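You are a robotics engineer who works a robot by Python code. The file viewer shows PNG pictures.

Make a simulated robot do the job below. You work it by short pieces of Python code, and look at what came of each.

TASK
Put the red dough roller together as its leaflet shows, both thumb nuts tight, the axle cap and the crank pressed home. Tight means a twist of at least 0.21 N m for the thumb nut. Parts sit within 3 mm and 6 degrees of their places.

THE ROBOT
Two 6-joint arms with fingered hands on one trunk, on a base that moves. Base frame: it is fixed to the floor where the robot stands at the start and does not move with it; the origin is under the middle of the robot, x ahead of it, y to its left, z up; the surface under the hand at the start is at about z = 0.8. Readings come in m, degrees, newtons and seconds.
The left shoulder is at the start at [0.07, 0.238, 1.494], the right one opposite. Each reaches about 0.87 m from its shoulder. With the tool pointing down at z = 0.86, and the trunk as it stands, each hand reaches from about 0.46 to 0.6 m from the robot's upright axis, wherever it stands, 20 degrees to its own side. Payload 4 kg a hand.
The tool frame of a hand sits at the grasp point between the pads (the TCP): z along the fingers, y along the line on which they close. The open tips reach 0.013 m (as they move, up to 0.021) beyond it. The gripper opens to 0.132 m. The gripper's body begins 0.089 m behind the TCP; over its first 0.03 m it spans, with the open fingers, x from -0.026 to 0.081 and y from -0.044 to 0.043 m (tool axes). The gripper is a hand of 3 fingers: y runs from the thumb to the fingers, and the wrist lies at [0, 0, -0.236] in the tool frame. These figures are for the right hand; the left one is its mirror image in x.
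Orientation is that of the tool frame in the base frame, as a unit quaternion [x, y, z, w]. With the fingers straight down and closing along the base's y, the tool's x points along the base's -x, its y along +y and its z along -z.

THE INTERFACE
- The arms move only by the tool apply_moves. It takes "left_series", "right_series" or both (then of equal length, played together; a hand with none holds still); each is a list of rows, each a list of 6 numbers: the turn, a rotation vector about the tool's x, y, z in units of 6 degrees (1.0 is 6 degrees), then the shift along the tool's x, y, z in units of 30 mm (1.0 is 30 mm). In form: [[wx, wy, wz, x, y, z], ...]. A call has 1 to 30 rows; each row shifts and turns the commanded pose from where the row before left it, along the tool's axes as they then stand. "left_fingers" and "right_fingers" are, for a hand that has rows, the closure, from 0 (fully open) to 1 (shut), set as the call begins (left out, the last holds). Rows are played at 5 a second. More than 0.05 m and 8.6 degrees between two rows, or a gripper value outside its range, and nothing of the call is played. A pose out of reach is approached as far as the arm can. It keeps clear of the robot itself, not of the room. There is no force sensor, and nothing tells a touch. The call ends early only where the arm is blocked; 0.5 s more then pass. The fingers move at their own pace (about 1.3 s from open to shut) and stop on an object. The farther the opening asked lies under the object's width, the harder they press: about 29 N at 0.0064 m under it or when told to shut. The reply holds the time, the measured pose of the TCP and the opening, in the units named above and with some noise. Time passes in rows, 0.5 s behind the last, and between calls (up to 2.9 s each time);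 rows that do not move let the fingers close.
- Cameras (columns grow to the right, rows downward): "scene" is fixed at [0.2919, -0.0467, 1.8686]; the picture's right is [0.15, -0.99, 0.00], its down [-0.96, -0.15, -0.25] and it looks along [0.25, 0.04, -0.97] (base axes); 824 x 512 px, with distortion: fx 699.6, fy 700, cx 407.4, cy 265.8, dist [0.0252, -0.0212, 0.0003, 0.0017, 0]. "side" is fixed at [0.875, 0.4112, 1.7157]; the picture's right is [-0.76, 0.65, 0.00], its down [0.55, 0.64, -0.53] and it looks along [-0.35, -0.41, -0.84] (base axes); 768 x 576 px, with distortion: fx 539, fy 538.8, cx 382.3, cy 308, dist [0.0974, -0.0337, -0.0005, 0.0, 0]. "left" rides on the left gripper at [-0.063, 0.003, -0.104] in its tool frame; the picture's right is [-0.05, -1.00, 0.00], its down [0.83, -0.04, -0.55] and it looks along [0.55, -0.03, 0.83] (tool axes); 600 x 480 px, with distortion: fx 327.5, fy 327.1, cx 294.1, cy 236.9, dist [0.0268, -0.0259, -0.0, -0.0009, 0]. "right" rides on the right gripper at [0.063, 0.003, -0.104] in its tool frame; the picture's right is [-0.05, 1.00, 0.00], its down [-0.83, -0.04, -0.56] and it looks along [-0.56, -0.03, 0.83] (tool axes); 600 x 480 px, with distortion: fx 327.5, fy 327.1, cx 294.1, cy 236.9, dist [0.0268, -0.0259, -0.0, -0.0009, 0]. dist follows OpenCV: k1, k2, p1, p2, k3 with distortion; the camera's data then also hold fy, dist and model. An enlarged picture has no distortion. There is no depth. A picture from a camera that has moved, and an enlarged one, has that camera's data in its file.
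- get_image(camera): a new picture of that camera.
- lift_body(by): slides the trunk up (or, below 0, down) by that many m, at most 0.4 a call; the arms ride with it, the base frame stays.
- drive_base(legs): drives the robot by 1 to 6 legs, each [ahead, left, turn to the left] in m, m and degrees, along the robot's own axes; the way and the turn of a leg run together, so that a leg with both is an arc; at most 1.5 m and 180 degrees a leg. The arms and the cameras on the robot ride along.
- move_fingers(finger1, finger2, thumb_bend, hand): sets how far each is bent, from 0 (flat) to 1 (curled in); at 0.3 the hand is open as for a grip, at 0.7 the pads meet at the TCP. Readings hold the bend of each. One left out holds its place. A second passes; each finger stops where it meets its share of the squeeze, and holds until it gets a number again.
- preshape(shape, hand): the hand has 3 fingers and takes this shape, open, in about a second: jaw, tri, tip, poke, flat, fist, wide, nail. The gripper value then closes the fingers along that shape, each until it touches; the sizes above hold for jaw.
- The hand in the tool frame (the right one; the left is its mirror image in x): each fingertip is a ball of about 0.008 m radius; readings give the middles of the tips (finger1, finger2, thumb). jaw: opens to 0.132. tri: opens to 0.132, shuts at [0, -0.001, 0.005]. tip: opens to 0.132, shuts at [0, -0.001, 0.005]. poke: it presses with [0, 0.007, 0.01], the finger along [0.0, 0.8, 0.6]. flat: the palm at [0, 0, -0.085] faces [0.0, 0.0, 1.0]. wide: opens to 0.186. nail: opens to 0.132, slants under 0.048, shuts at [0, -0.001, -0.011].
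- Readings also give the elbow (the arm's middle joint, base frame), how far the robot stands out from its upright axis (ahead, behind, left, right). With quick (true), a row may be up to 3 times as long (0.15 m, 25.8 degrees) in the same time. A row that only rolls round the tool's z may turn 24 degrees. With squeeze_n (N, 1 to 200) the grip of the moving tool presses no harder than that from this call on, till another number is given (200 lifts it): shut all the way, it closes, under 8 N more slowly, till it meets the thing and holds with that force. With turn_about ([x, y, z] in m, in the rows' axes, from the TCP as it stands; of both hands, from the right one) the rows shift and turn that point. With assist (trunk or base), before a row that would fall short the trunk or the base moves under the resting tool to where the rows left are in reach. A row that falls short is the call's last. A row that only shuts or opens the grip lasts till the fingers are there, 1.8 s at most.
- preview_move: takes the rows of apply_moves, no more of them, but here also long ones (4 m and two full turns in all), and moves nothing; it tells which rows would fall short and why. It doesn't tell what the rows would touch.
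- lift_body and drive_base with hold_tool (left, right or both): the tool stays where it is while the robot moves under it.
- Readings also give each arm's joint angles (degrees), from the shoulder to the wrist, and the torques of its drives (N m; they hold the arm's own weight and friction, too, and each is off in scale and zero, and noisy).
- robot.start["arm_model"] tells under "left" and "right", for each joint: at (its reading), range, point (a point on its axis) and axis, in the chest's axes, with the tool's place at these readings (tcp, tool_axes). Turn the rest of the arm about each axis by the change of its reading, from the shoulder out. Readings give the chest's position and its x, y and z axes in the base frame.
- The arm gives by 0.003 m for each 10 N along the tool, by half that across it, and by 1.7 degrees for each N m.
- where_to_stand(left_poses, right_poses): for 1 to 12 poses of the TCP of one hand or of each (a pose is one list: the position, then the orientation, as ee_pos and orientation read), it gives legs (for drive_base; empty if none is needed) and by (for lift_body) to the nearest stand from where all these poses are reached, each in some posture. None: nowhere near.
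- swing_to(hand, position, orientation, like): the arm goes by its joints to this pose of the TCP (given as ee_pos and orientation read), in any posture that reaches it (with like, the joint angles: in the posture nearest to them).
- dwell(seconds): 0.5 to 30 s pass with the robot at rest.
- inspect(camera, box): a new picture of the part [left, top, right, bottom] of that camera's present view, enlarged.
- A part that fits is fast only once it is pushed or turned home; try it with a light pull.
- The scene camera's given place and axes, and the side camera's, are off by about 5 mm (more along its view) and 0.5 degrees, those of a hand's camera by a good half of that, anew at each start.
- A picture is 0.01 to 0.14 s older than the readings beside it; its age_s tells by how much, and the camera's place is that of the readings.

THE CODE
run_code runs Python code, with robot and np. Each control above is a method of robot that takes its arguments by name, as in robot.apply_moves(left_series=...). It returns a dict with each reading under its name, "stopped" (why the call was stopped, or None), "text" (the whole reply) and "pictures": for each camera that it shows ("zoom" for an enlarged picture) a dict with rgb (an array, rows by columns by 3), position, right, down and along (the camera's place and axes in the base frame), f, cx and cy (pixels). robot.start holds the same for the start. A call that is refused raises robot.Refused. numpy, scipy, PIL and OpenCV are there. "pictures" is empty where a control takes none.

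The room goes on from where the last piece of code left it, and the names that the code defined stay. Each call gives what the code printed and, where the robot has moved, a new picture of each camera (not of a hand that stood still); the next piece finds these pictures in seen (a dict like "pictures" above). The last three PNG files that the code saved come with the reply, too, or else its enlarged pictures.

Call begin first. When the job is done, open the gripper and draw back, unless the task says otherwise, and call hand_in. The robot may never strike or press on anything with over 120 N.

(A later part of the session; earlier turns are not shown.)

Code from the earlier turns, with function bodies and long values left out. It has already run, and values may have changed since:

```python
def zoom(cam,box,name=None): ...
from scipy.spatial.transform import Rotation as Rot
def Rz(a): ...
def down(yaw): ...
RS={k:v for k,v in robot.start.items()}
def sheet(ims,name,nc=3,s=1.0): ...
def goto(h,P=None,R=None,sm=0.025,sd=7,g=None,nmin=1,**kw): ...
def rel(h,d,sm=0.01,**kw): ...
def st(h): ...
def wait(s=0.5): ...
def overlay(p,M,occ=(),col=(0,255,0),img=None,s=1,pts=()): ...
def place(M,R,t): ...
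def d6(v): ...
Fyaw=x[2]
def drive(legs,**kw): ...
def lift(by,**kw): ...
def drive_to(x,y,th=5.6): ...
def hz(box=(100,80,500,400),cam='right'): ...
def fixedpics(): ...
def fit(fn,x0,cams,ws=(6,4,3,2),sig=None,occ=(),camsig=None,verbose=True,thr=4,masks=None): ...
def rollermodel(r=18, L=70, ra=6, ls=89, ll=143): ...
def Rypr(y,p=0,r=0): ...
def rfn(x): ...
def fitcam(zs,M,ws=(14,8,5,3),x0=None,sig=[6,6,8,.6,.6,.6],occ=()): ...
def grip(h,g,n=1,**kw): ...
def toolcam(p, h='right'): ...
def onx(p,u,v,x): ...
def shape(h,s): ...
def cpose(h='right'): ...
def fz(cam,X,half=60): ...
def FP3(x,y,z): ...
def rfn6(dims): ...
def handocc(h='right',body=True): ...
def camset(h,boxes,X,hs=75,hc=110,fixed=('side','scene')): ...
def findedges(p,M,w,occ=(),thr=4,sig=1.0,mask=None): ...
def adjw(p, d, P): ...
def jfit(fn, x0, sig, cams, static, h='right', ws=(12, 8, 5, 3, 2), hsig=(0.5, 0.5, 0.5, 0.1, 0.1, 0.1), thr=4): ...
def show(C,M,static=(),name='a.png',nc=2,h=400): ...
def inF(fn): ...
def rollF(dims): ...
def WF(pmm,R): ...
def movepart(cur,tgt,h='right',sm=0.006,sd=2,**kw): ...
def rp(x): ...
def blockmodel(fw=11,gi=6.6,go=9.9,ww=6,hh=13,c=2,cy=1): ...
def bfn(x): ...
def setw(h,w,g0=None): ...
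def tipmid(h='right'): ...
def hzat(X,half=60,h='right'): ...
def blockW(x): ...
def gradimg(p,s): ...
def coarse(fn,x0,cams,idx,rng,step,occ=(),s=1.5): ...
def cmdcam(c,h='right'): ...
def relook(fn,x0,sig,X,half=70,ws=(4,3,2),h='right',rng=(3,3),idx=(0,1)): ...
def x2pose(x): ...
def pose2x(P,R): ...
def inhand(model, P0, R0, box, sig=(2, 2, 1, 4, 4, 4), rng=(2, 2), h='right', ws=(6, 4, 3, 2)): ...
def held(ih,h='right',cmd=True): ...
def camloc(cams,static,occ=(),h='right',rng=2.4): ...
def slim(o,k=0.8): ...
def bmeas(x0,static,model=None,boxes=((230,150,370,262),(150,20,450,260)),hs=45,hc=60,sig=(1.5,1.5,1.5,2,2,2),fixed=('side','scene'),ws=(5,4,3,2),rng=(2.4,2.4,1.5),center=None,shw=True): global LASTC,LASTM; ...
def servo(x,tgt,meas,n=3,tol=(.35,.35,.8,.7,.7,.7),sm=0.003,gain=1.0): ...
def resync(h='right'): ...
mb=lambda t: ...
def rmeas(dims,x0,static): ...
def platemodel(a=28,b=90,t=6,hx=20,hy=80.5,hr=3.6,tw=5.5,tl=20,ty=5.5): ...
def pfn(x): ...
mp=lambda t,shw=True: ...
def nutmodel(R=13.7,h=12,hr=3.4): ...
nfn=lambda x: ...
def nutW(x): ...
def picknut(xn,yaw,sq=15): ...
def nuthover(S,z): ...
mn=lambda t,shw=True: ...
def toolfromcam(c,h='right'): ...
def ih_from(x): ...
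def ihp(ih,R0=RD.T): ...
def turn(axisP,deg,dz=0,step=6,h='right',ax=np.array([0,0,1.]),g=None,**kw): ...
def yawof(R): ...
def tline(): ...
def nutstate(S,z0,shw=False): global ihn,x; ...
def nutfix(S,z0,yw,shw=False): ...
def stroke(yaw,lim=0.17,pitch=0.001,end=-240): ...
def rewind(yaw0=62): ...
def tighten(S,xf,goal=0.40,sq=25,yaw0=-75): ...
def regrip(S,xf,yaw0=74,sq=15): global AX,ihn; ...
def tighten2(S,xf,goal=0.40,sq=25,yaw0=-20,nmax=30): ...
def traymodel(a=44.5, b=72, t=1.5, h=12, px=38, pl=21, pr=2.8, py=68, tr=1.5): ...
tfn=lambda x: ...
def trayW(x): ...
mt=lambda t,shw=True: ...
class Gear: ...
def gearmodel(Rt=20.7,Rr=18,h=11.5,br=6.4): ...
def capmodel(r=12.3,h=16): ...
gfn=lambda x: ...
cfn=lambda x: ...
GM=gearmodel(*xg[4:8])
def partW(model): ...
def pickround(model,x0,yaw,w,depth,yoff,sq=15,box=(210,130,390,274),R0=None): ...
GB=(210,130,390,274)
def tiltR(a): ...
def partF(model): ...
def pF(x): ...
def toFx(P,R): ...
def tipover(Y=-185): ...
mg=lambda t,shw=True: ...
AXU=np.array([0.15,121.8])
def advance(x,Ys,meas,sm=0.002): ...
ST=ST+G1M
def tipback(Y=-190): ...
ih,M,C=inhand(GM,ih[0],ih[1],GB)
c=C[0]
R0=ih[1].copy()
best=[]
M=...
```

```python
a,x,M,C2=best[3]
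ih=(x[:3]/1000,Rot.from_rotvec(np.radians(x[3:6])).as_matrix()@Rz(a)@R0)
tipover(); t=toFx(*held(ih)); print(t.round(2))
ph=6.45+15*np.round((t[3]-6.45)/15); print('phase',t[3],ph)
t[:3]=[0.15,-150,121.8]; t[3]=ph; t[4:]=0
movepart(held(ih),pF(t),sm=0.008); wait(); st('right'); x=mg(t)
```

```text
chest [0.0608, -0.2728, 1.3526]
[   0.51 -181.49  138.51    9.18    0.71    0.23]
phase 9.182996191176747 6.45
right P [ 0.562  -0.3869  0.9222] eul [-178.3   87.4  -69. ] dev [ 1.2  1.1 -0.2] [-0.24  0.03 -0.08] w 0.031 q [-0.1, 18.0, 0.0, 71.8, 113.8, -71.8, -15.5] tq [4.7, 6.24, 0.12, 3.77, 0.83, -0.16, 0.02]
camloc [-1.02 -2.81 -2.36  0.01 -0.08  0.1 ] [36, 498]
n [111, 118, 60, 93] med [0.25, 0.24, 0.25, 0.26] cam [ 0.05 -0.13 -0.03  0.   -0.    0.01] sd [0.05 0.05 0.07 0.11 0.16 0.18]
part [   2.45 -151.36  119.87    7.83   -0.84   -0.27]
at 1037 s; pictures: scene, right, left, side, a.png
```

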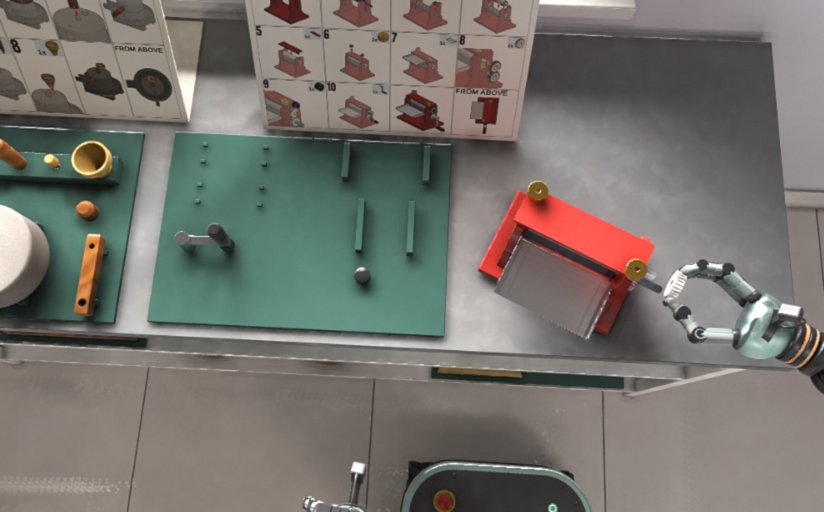

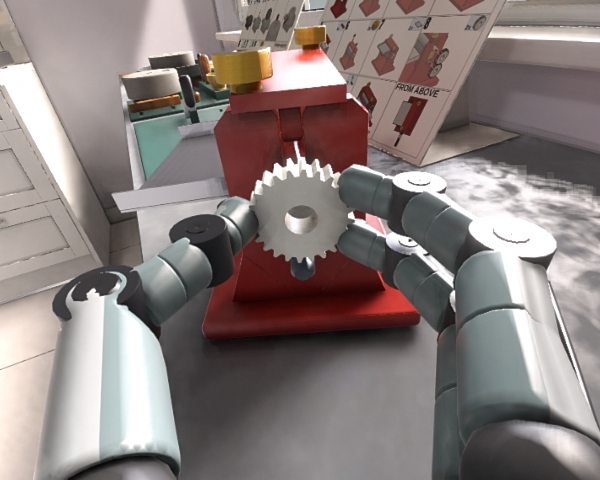

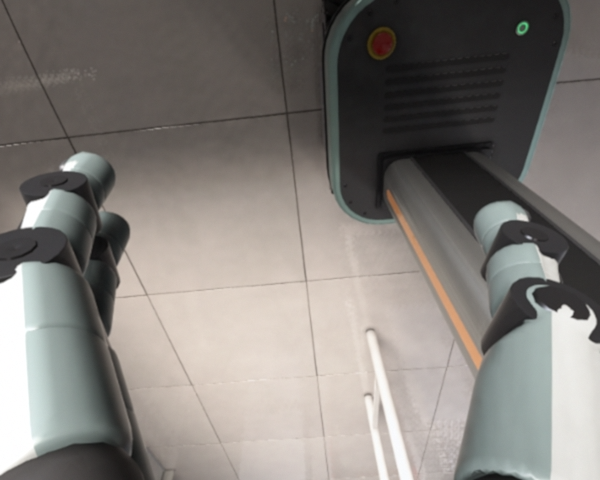

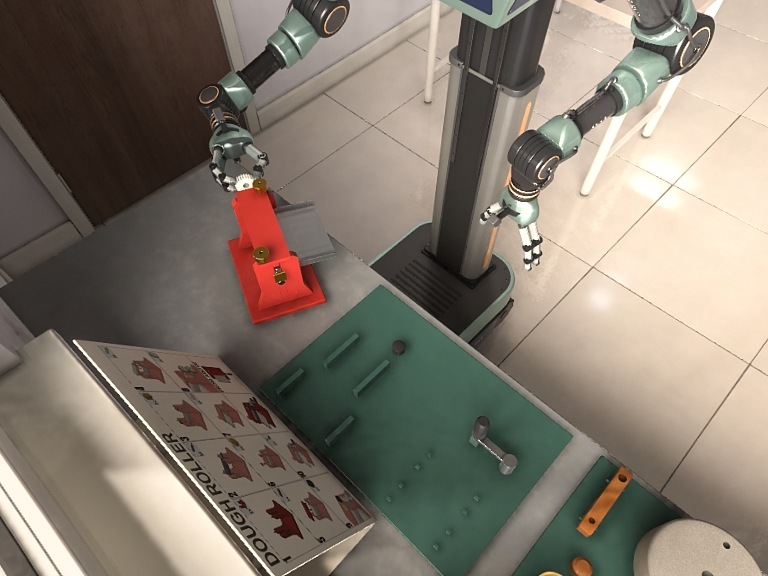

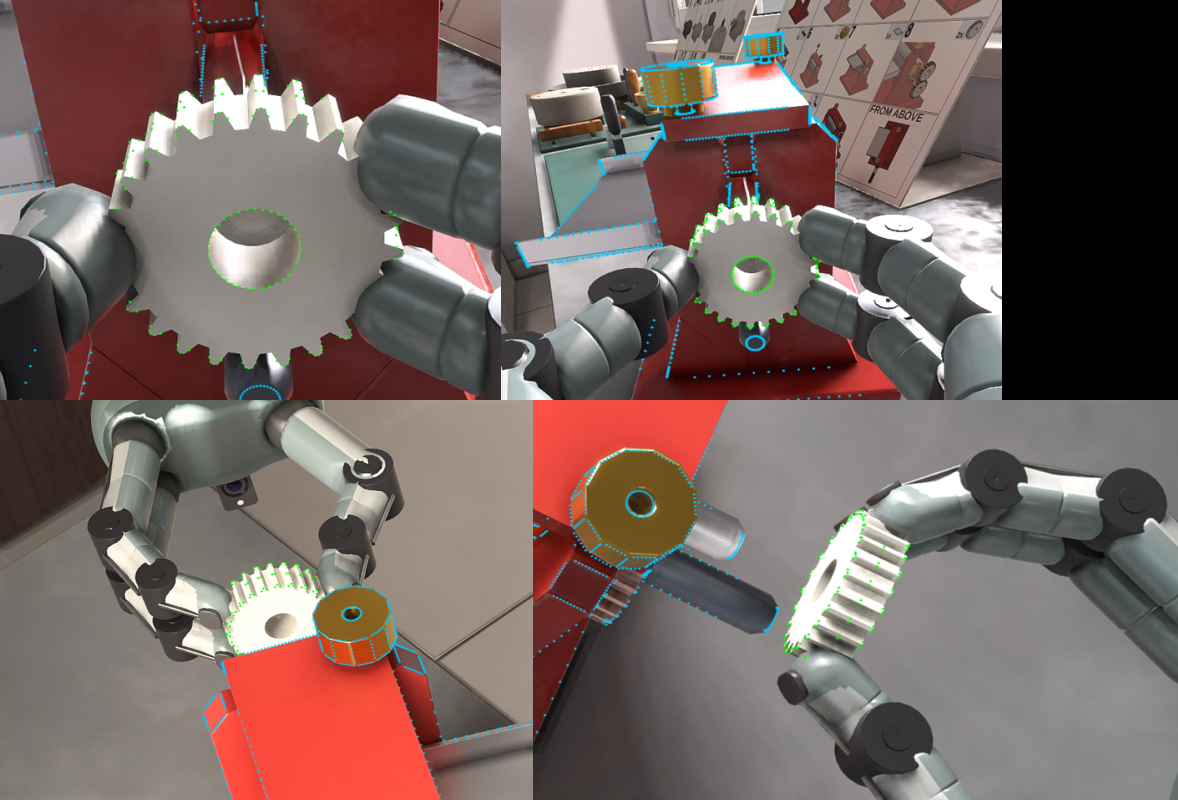

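```python
x=servo(x,[AXU[0],-129.5,AXU[1],6.45,0,0],mg,n=3); st('right')
```

```text
camloc [ 0.33 -2.26 -1.2  -0.06 -0.02  0.06] [64, 493]
n [114, 117, 39, 96] med [0.25, 0.24, 0.27, 0.44] cam [ 0.02 -0.02  0.01 -0.    0.    0.01] sd [0.05 0.05 0.06 0.12 0.17 0.19]
part [  -0.1  -129.9   121.59    6.7     0.14   -0.26]
camloc [-0.93 -2.38 -2.22 -0.01 -0.09  0.07] [64, 493]
n [110, 114, 41, 97] med [0.24, 0.24, 0.32, 0.42] cam [ 0.   -0.01 -0.02  0.   -0.    0.01] sd [0.05 0.05 0.06 0.12 0.17 0.18]
part [   0.6  -129.7   121.74    6.22   -0.13   -0.3 ]
camloc [-1.68 -3.54 -2.19 -0.13 -0.02  0.08] [57, 480]
n [114, 118, 41, 96] med [0.24, 0.24, 0.24, 0.3] cam [ 0.   -0.05 -0.03 -0.01 -0.    0.01] sd [0.05 0.05 0.06 0.11 0.17 0.18]
part [  -0.07 -129.09  121.01    6.63    0.06    0.2 ]
right P [ 0.5664 -0.3649  0.9232] eul [158.2  86.1 -92.1] dev [ 0.7  1.  -1.4] [-0.07 -0.02  0.21] w 0.031 q [0.6, 15.0, 0.0, 71.6, 112.1, -70.8, -14.3] tq [5.47, 5.06, 0.41, 3.79, 0.81, -0.13, -0.04]
at 1041 s; pictures: scene, right, side, a.png
```

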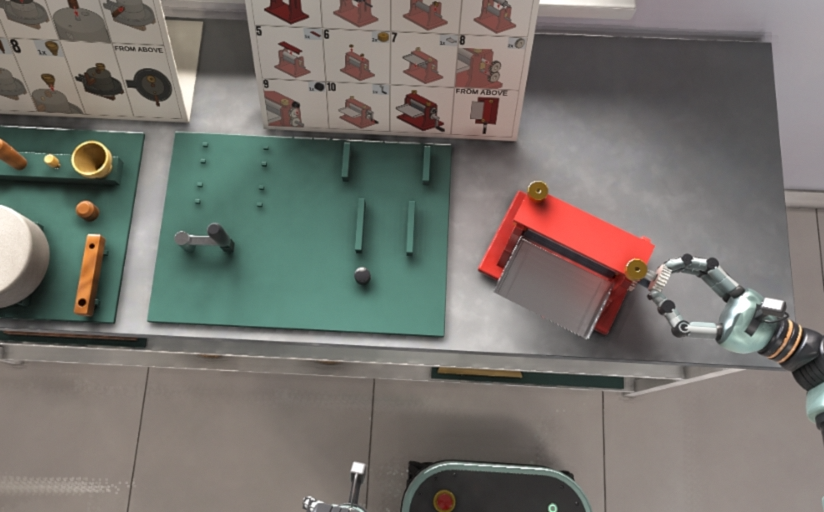

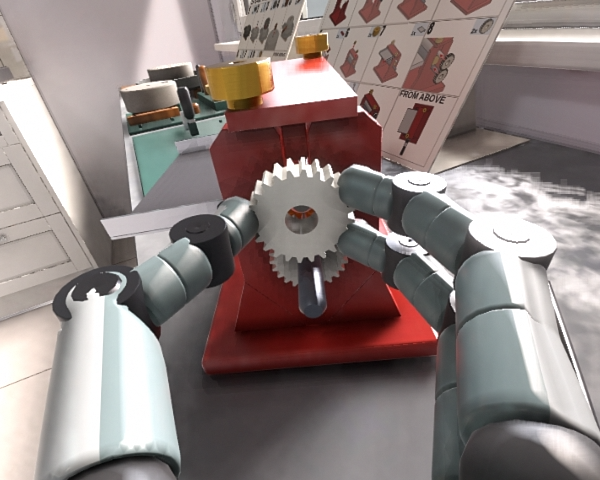

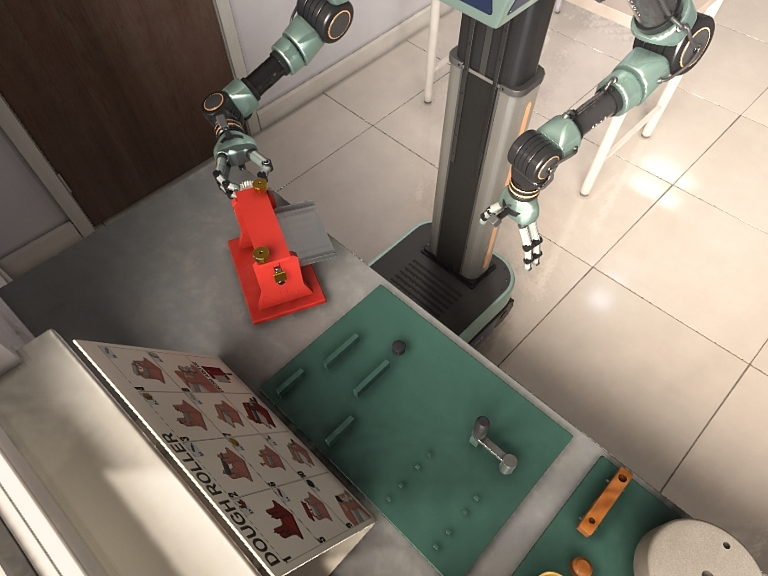

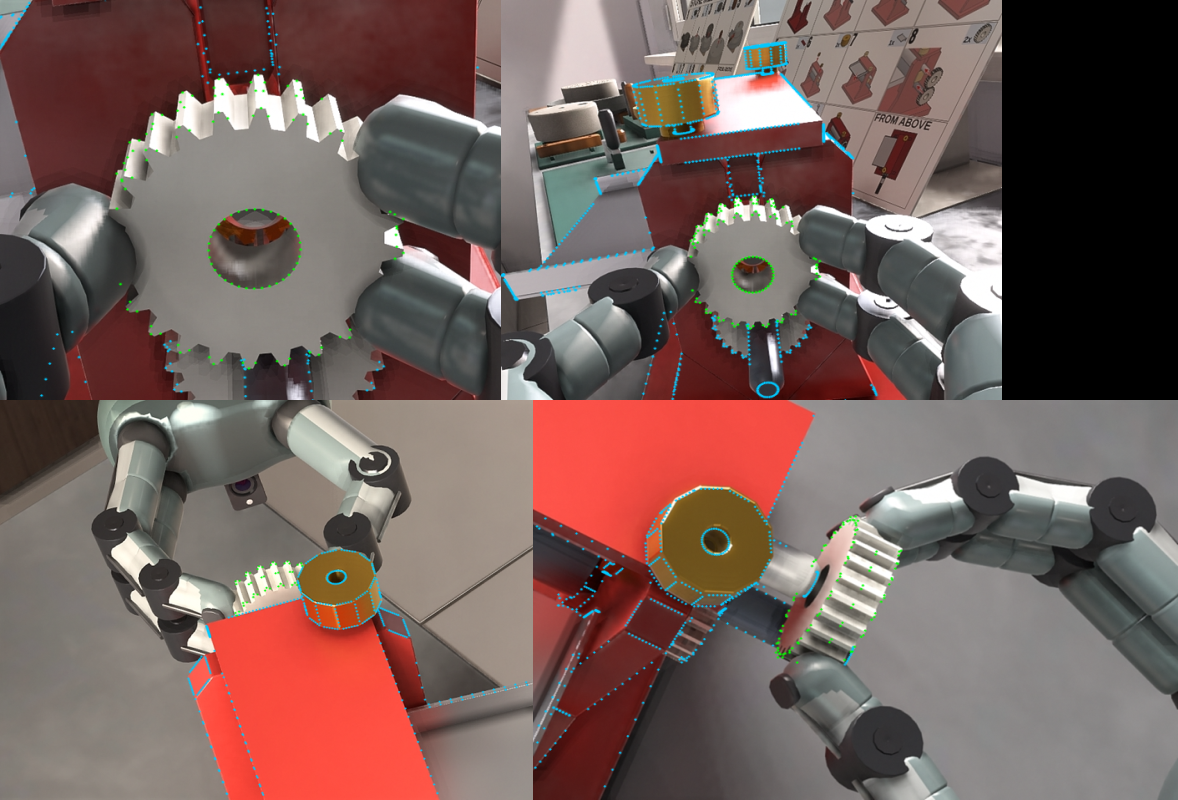

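```python
rel('right',Rz(Fyaw)@[0.0001,0,0.0005],sm=0.002); x[0]+=0.1; x[2]+=0.5
x=advance(x,(-124,-118,-113),mg)
```

```text
camloc [-0.57 -1.9  -2.33 -0.01 -0.14  0.08] [73, 488]
n [115, 118, 37, 94] med [0.25, 0.23, 0.28, 0.47] cam [ 0.02  0.01 -0.03 -0.   -0.    0.01] sd [0.05 0.05 0.06 0.12 0.18 0.19]
part [  -0.22 -124.57  121.87    6.69   -0.09    0.18]
   ih [ -0.5    0.04   5.54   0.5   -0.19 -10.41] tq [5.24, 4.25, 0.32, 4.0, 0.84, -0.11, -0.08] dev [ 0.6  0.2 -1.7]
camloc [-0.85 -2.58 -2.54 -0.06 -0.11  0.02] [93, 469]
n [110, 111, 21, 90] med [0.25, 0.03, 0.25, 0.31] cam [ 0.02  0.01 -0.03 -0.   -0.    0.  ] sd [0.05 0.05 0.06 0.12 0.18 0.19]
part [   0.11 -117.39  121.6     6.78   -0.65    0.1 ]
   ih [ -0.48   0.01   5.35   0.63  -0.75 -10.48] tq [5.82, 4.47, 0.34, 4.26, 1.08, -0.17, -0.05] dev [ 0.4  1.  -0.1]
camloc [-0.99 -2.95 -1.48 -0.02 -0.11 -0.03] [88, 476]
n [116, 120, 19, 77] med [0.24, 0.25, 0.29, 0.33] cam [ 0.02 -0.05  0.01 -0.    0.    0.  ] sd [0.05 0.06 0.06 0.12 0.21 0.2 ]
part [  -0.22 -112.79  121.49    6.81   -0.2     0.26]
   ih [ -0.42   0.03   5.24   0.48  -0.29 -10.53] tq [5.82, 4.0, 0.32, 4.32, 1.03, -0.17, -0.07] dev [ 0.5  2.7 -1.9]
at 1046 s; pictures: scene, right, side, a.png
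```

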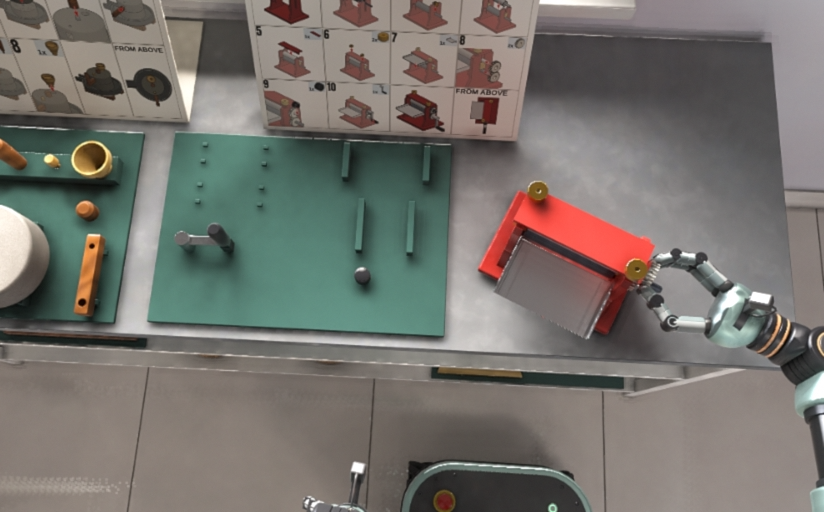

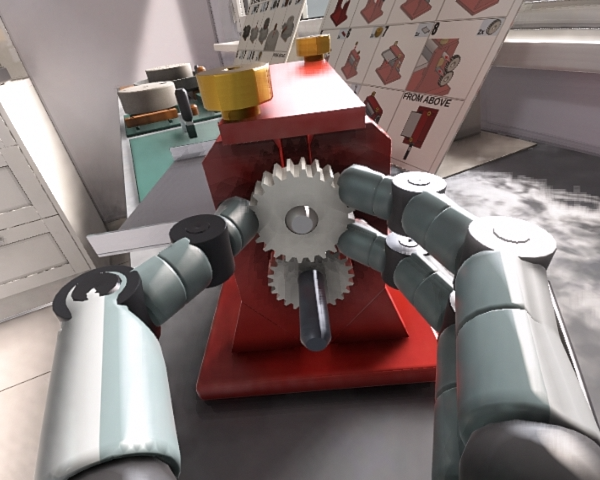

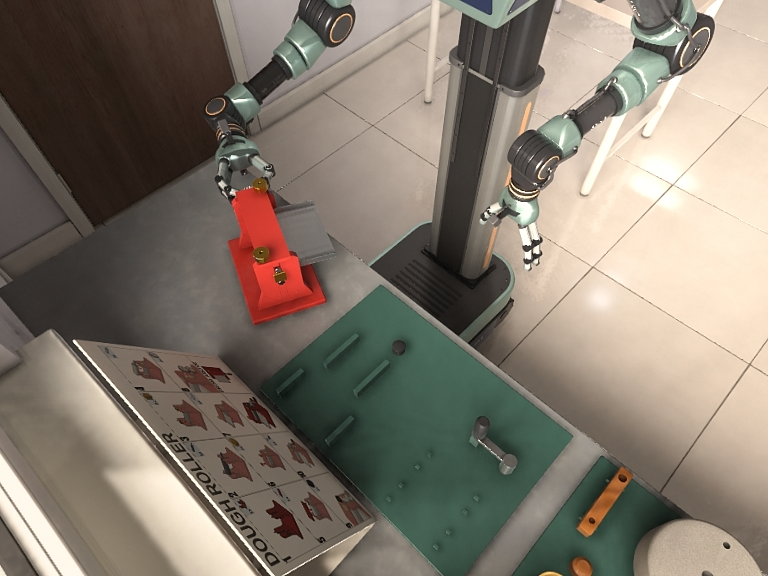

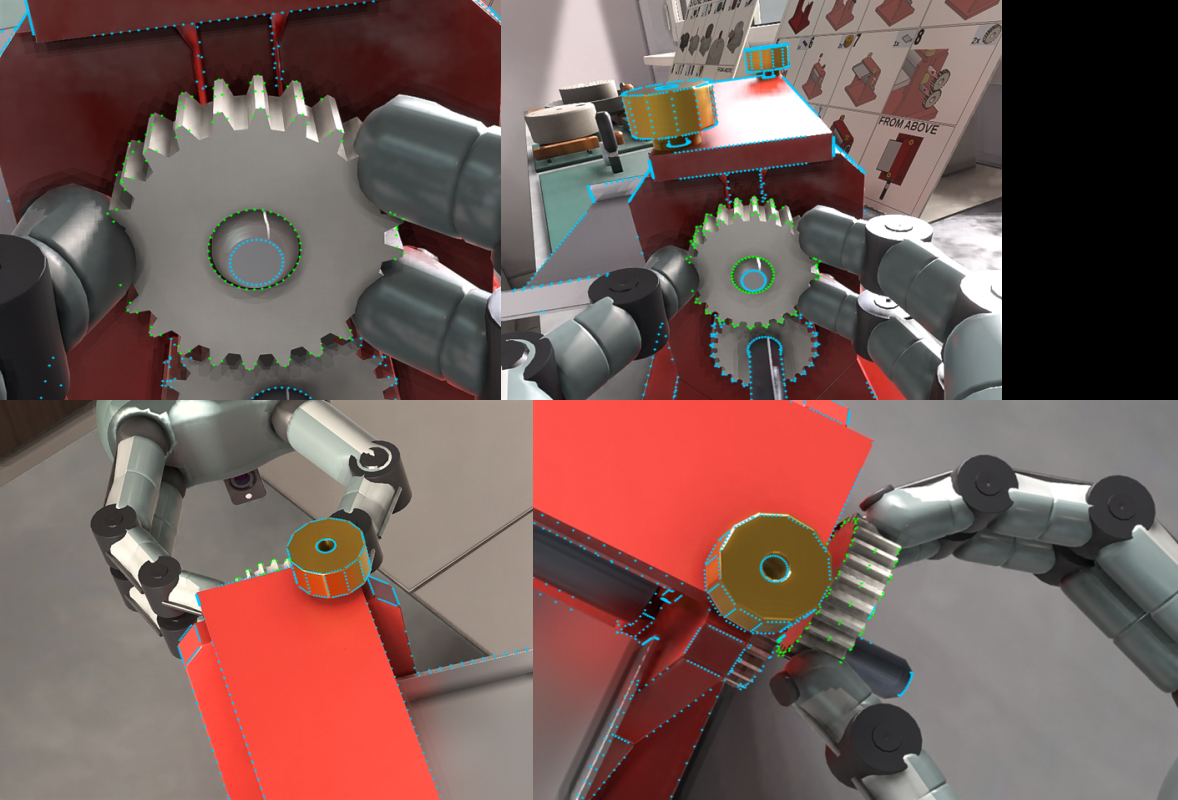

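```python
x=advance(x,(-109,-104.5,-102.5),mg)
```

```text
camloc [-0.63 -2.35 -2.17 -0.07 -0.16  0.02] [94, 487]
n [97, 108, 12, 60] med [0.24, 0.25, 0.51, 0.47] cam [ 0.01 -0.02 -0.   -0.   -0.01  0.01] sd [0.05 0.07 0.06 0.13 0.25 0.22]
part [   0.46 -109.62  121.52    6.91   -0.23    0.32]
   ih [ -0.48  -0.     5.34   0.44  -0.34 -10.59] tq [6.04, 3.87, -0.28, 4.08, 1.07, -0.11, -0.03] dev [ 1.6  0.3 -1.2]
camloc [ 0.5  -3.05 -1.4  -0.   -0.18 -0.03] [93, 485]
n [96, 104, 0, 31] med [0.25, 0.25, None, 0.3] cam [-0.01 -0.06  0.02  0.   -0.01 -0.  ] sd [0.05 0.1  0.07 0.13 0.26 0.28]
part [   0.43 -103.78  121.56    6.96   -0.08    0.32]
   ih [ -0.46   0.08   5.29   0.44  -0.17 -10.66] tq [6.41, 4.24, 0.23, 3.98, 1.11, -0.12, -0.03] dev [ 2.3  0.7 -1. ]
camloc [-1.12 -1.83 -2.63 -0.06 -0.19 -0.05] [91, 492]
n [96, 103, 0, 25] med [0.21, 0.23, None, 0.48] cam [-0.    0.01 -0.04 -0.   -0.01  0.  ] sd [0.05 0.11 0.08 0.13 0.27 0.3 ]
part [   0.49 -102.95  121.55    7.     -0.16    0.25]
   ih [ -0.47   0.08   5.3    0.48  -0.25 -10.69] tq [6.55, 3.3, 0.57, 4.19, 1.1, -0.08, -0.06] dev [ 0.9  0.6 -0.8]
at 1050 s; pictures: scene, right, side, a.png
```

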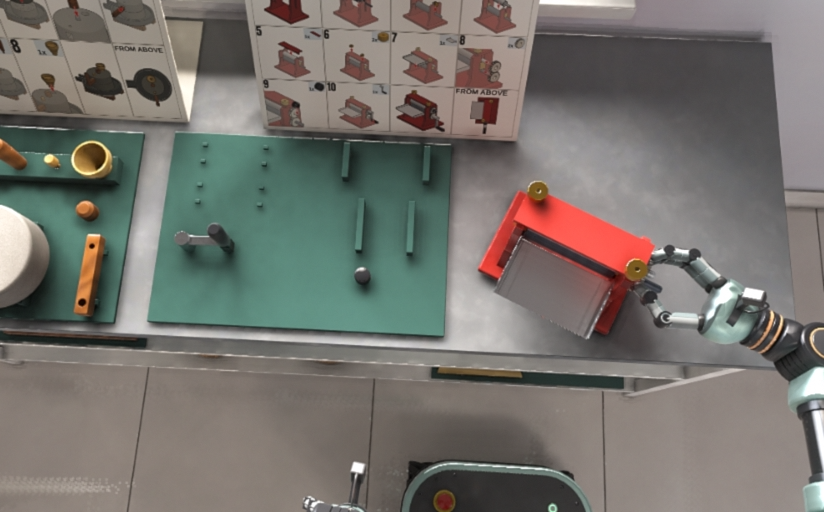

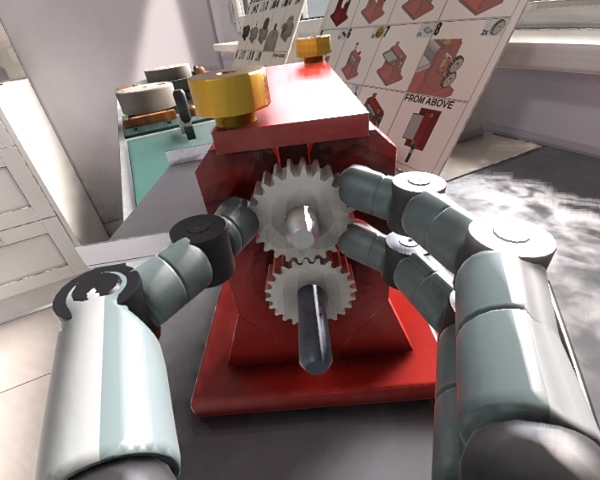

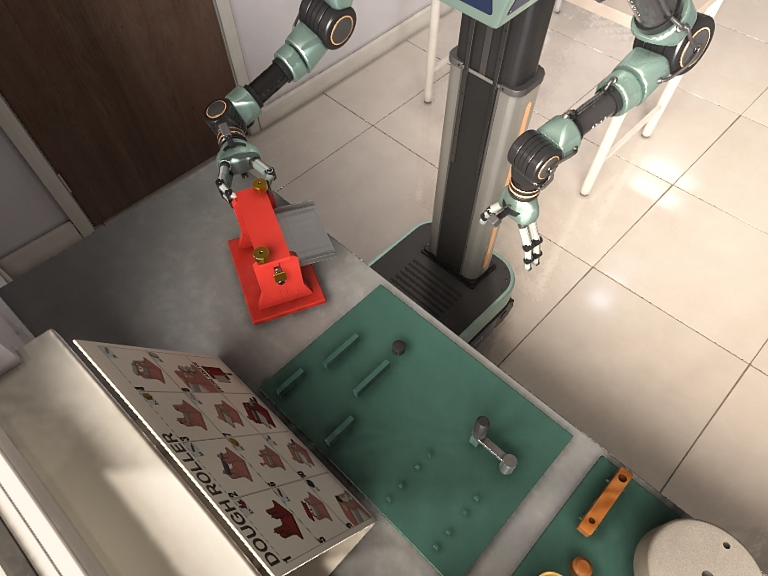

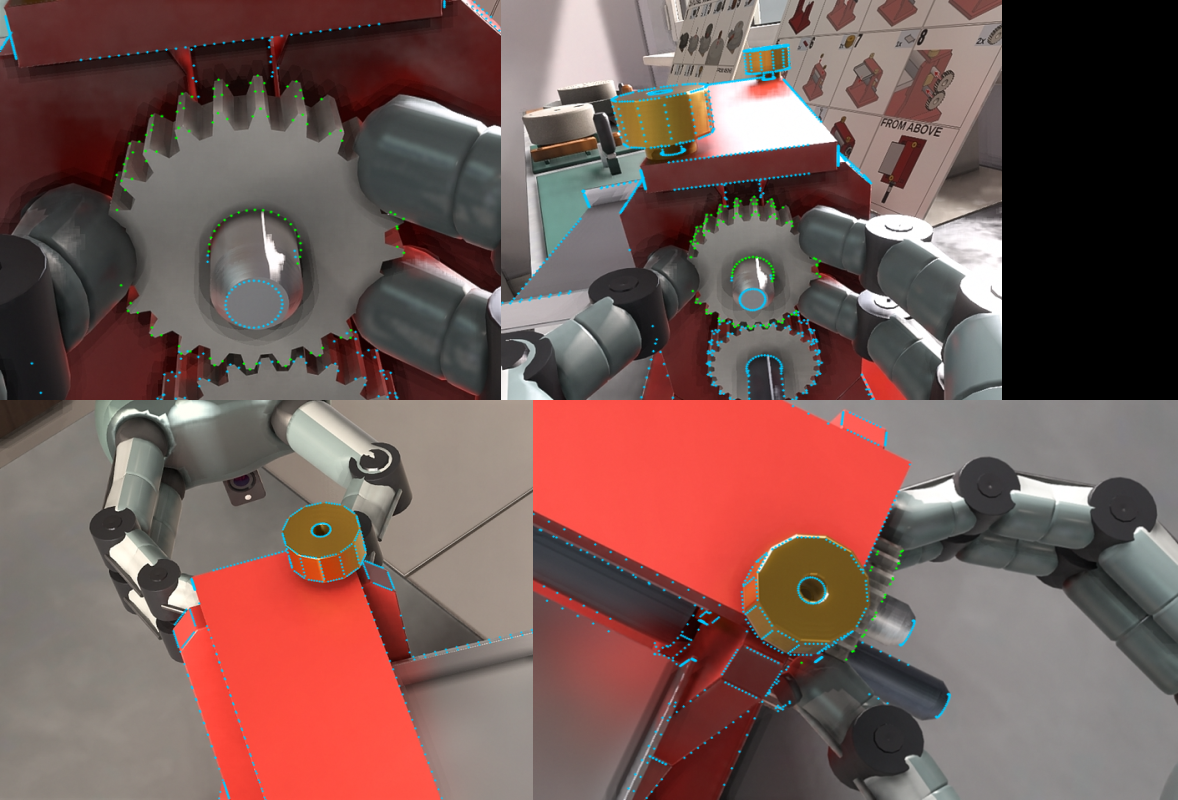

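```python
rel('right',Rz(Fyaw)@[0,0.0015,0],sm=0.001);wait();t=x.copy();t[1]=-102.3;x=mg(t,False);print(ihp(ih_from(x)),RS['right_joint torques'])
grip('right',0.6);wait(0.6);rel('right',Rz(Fyaw)@[0,-0.055,0],sm=0.005);wait()
x=bmeas(x,ST,GM,boxes=((200,60,400,220),(100,0,500,320)),hs=50,hc=60,sig=(1.5,1.5,1.5,2,2,2),rng=(2,2,2));xg2=x.copy()
```

```text
camloc [-1.32 -2.54 -2.41 -0.04 -0.12  0.02] [87, 493]
n [96, 100, 0, 25] med [0.23, 0.23, None, 0.24] cam [-0.03 -0.   -0.02 -0.01 -0.01  0.  ] sd [0.05 0.1  0.07 0.13 0.26 0.3 ]
part [   0.54 -102.1   121.54    7.01   -0.72    0.04]
[ -0.44   0.07   5.14   0.65  -0.83 -10.72] [6.63, 3.13, 0.52, 4.05, 1.05, -0.06, -0.04]
g 0.6 w 0.0521 tips [[0.0121, 0.0336, 0.005], [-0.0121, 0.0345, 0.0048], [0.0002, -0.0348, 0.0037]] bend [0.54, 0.54, 0.54]
camloc [-0.11 -3.56 -1.93 -0.02 -0.14  0.09] [246, 618]
n [152, 152, 0, 26] med [0.25, 0.22, None, 0.56] cam [-0.01 -0.1   0.    0.   -0.01  0.01] sd [0.05 0.16 0.08 0.15 0.42 0.37]
part [   0.39 -102.49  121.75    8.68   -3.13   -0.44]
at 1056 s; pictures: scene, right, side, a.png
```

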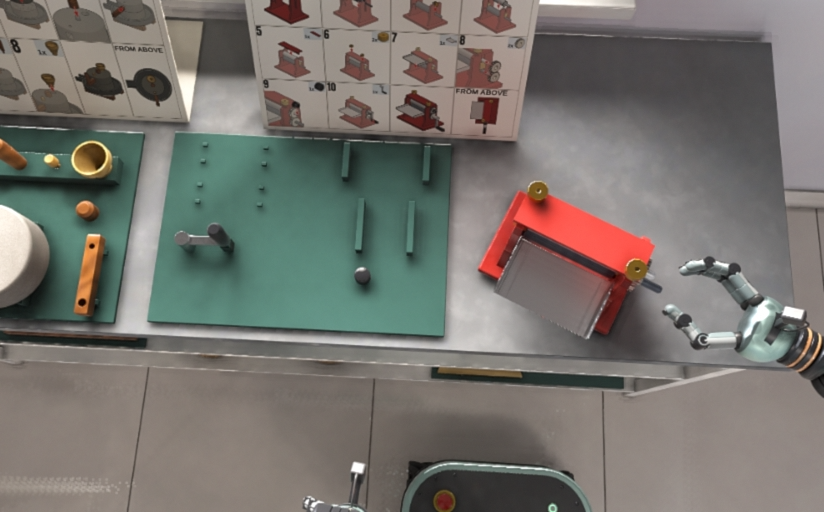

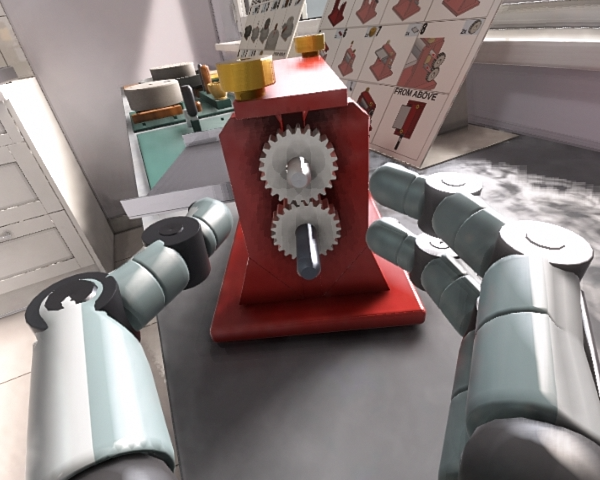

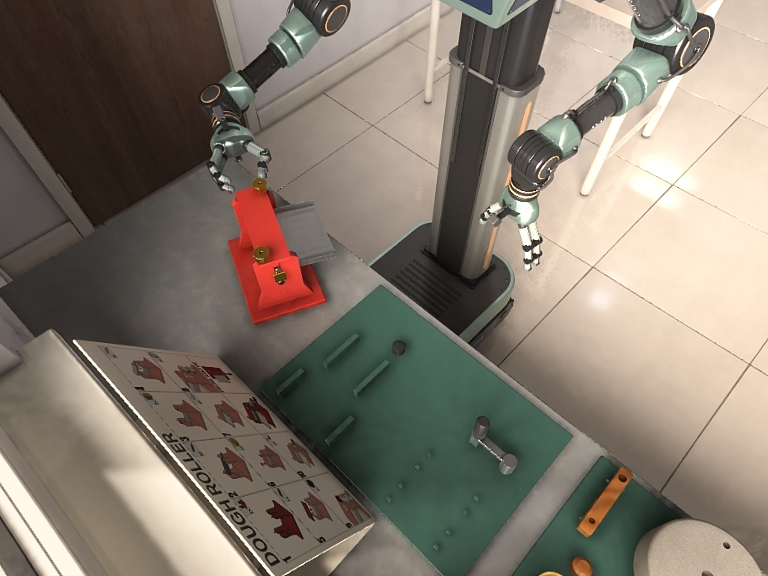

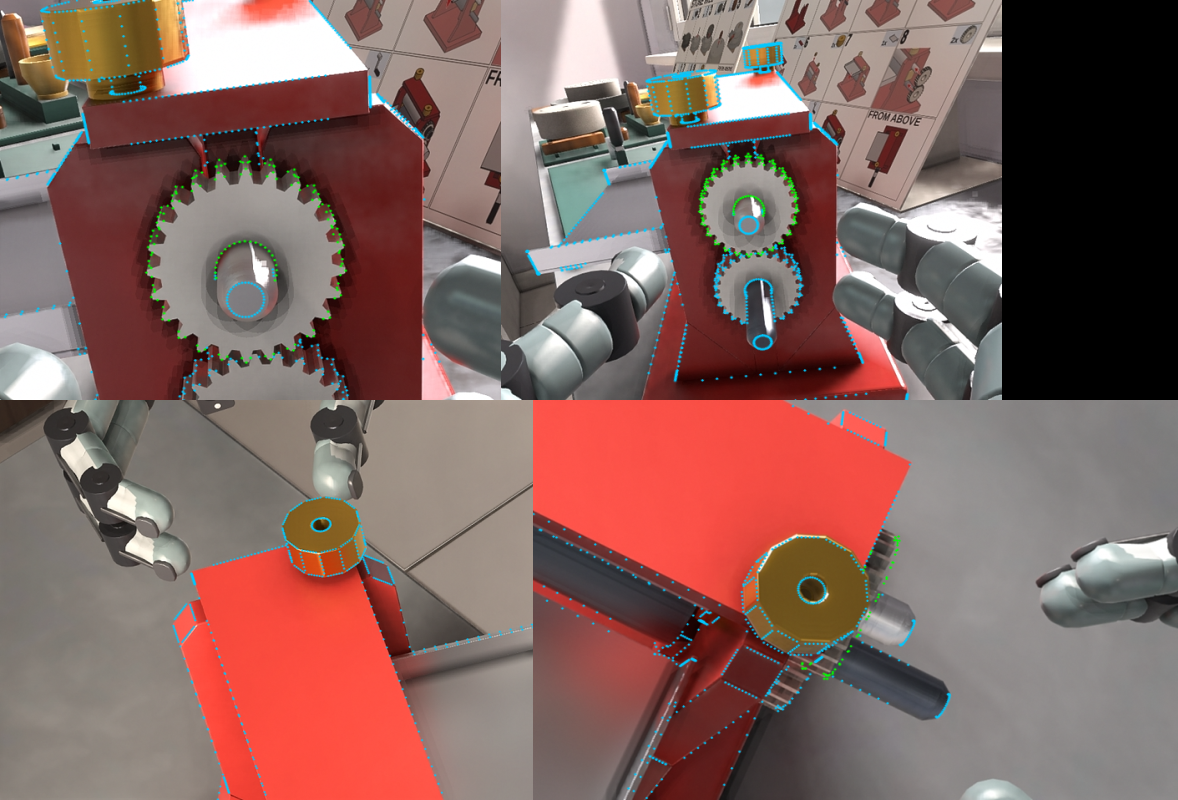

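```python
G2M=partF(GM)(xg2); ST=list(ST)+list(G2M)
a=zoom('scene',(262,50,400,136)); b=zoom('scene',(385,50,523,136)); c=zoom('scene',(160,205,260,267)); d=zoom('side',(455,400,535,485))
sheet([a['rgb'],b['rgb']],'a.png',2,1.1); sheet([c['rgb'],d['rgb']],'b.png',2,1.0)
e=zoom('right',(320,20,480,170)); sheet([e['rgb']],'c.png',1,1.5)
```

```text
at 1056 s; pictures: a.png, b.png, c.png
```

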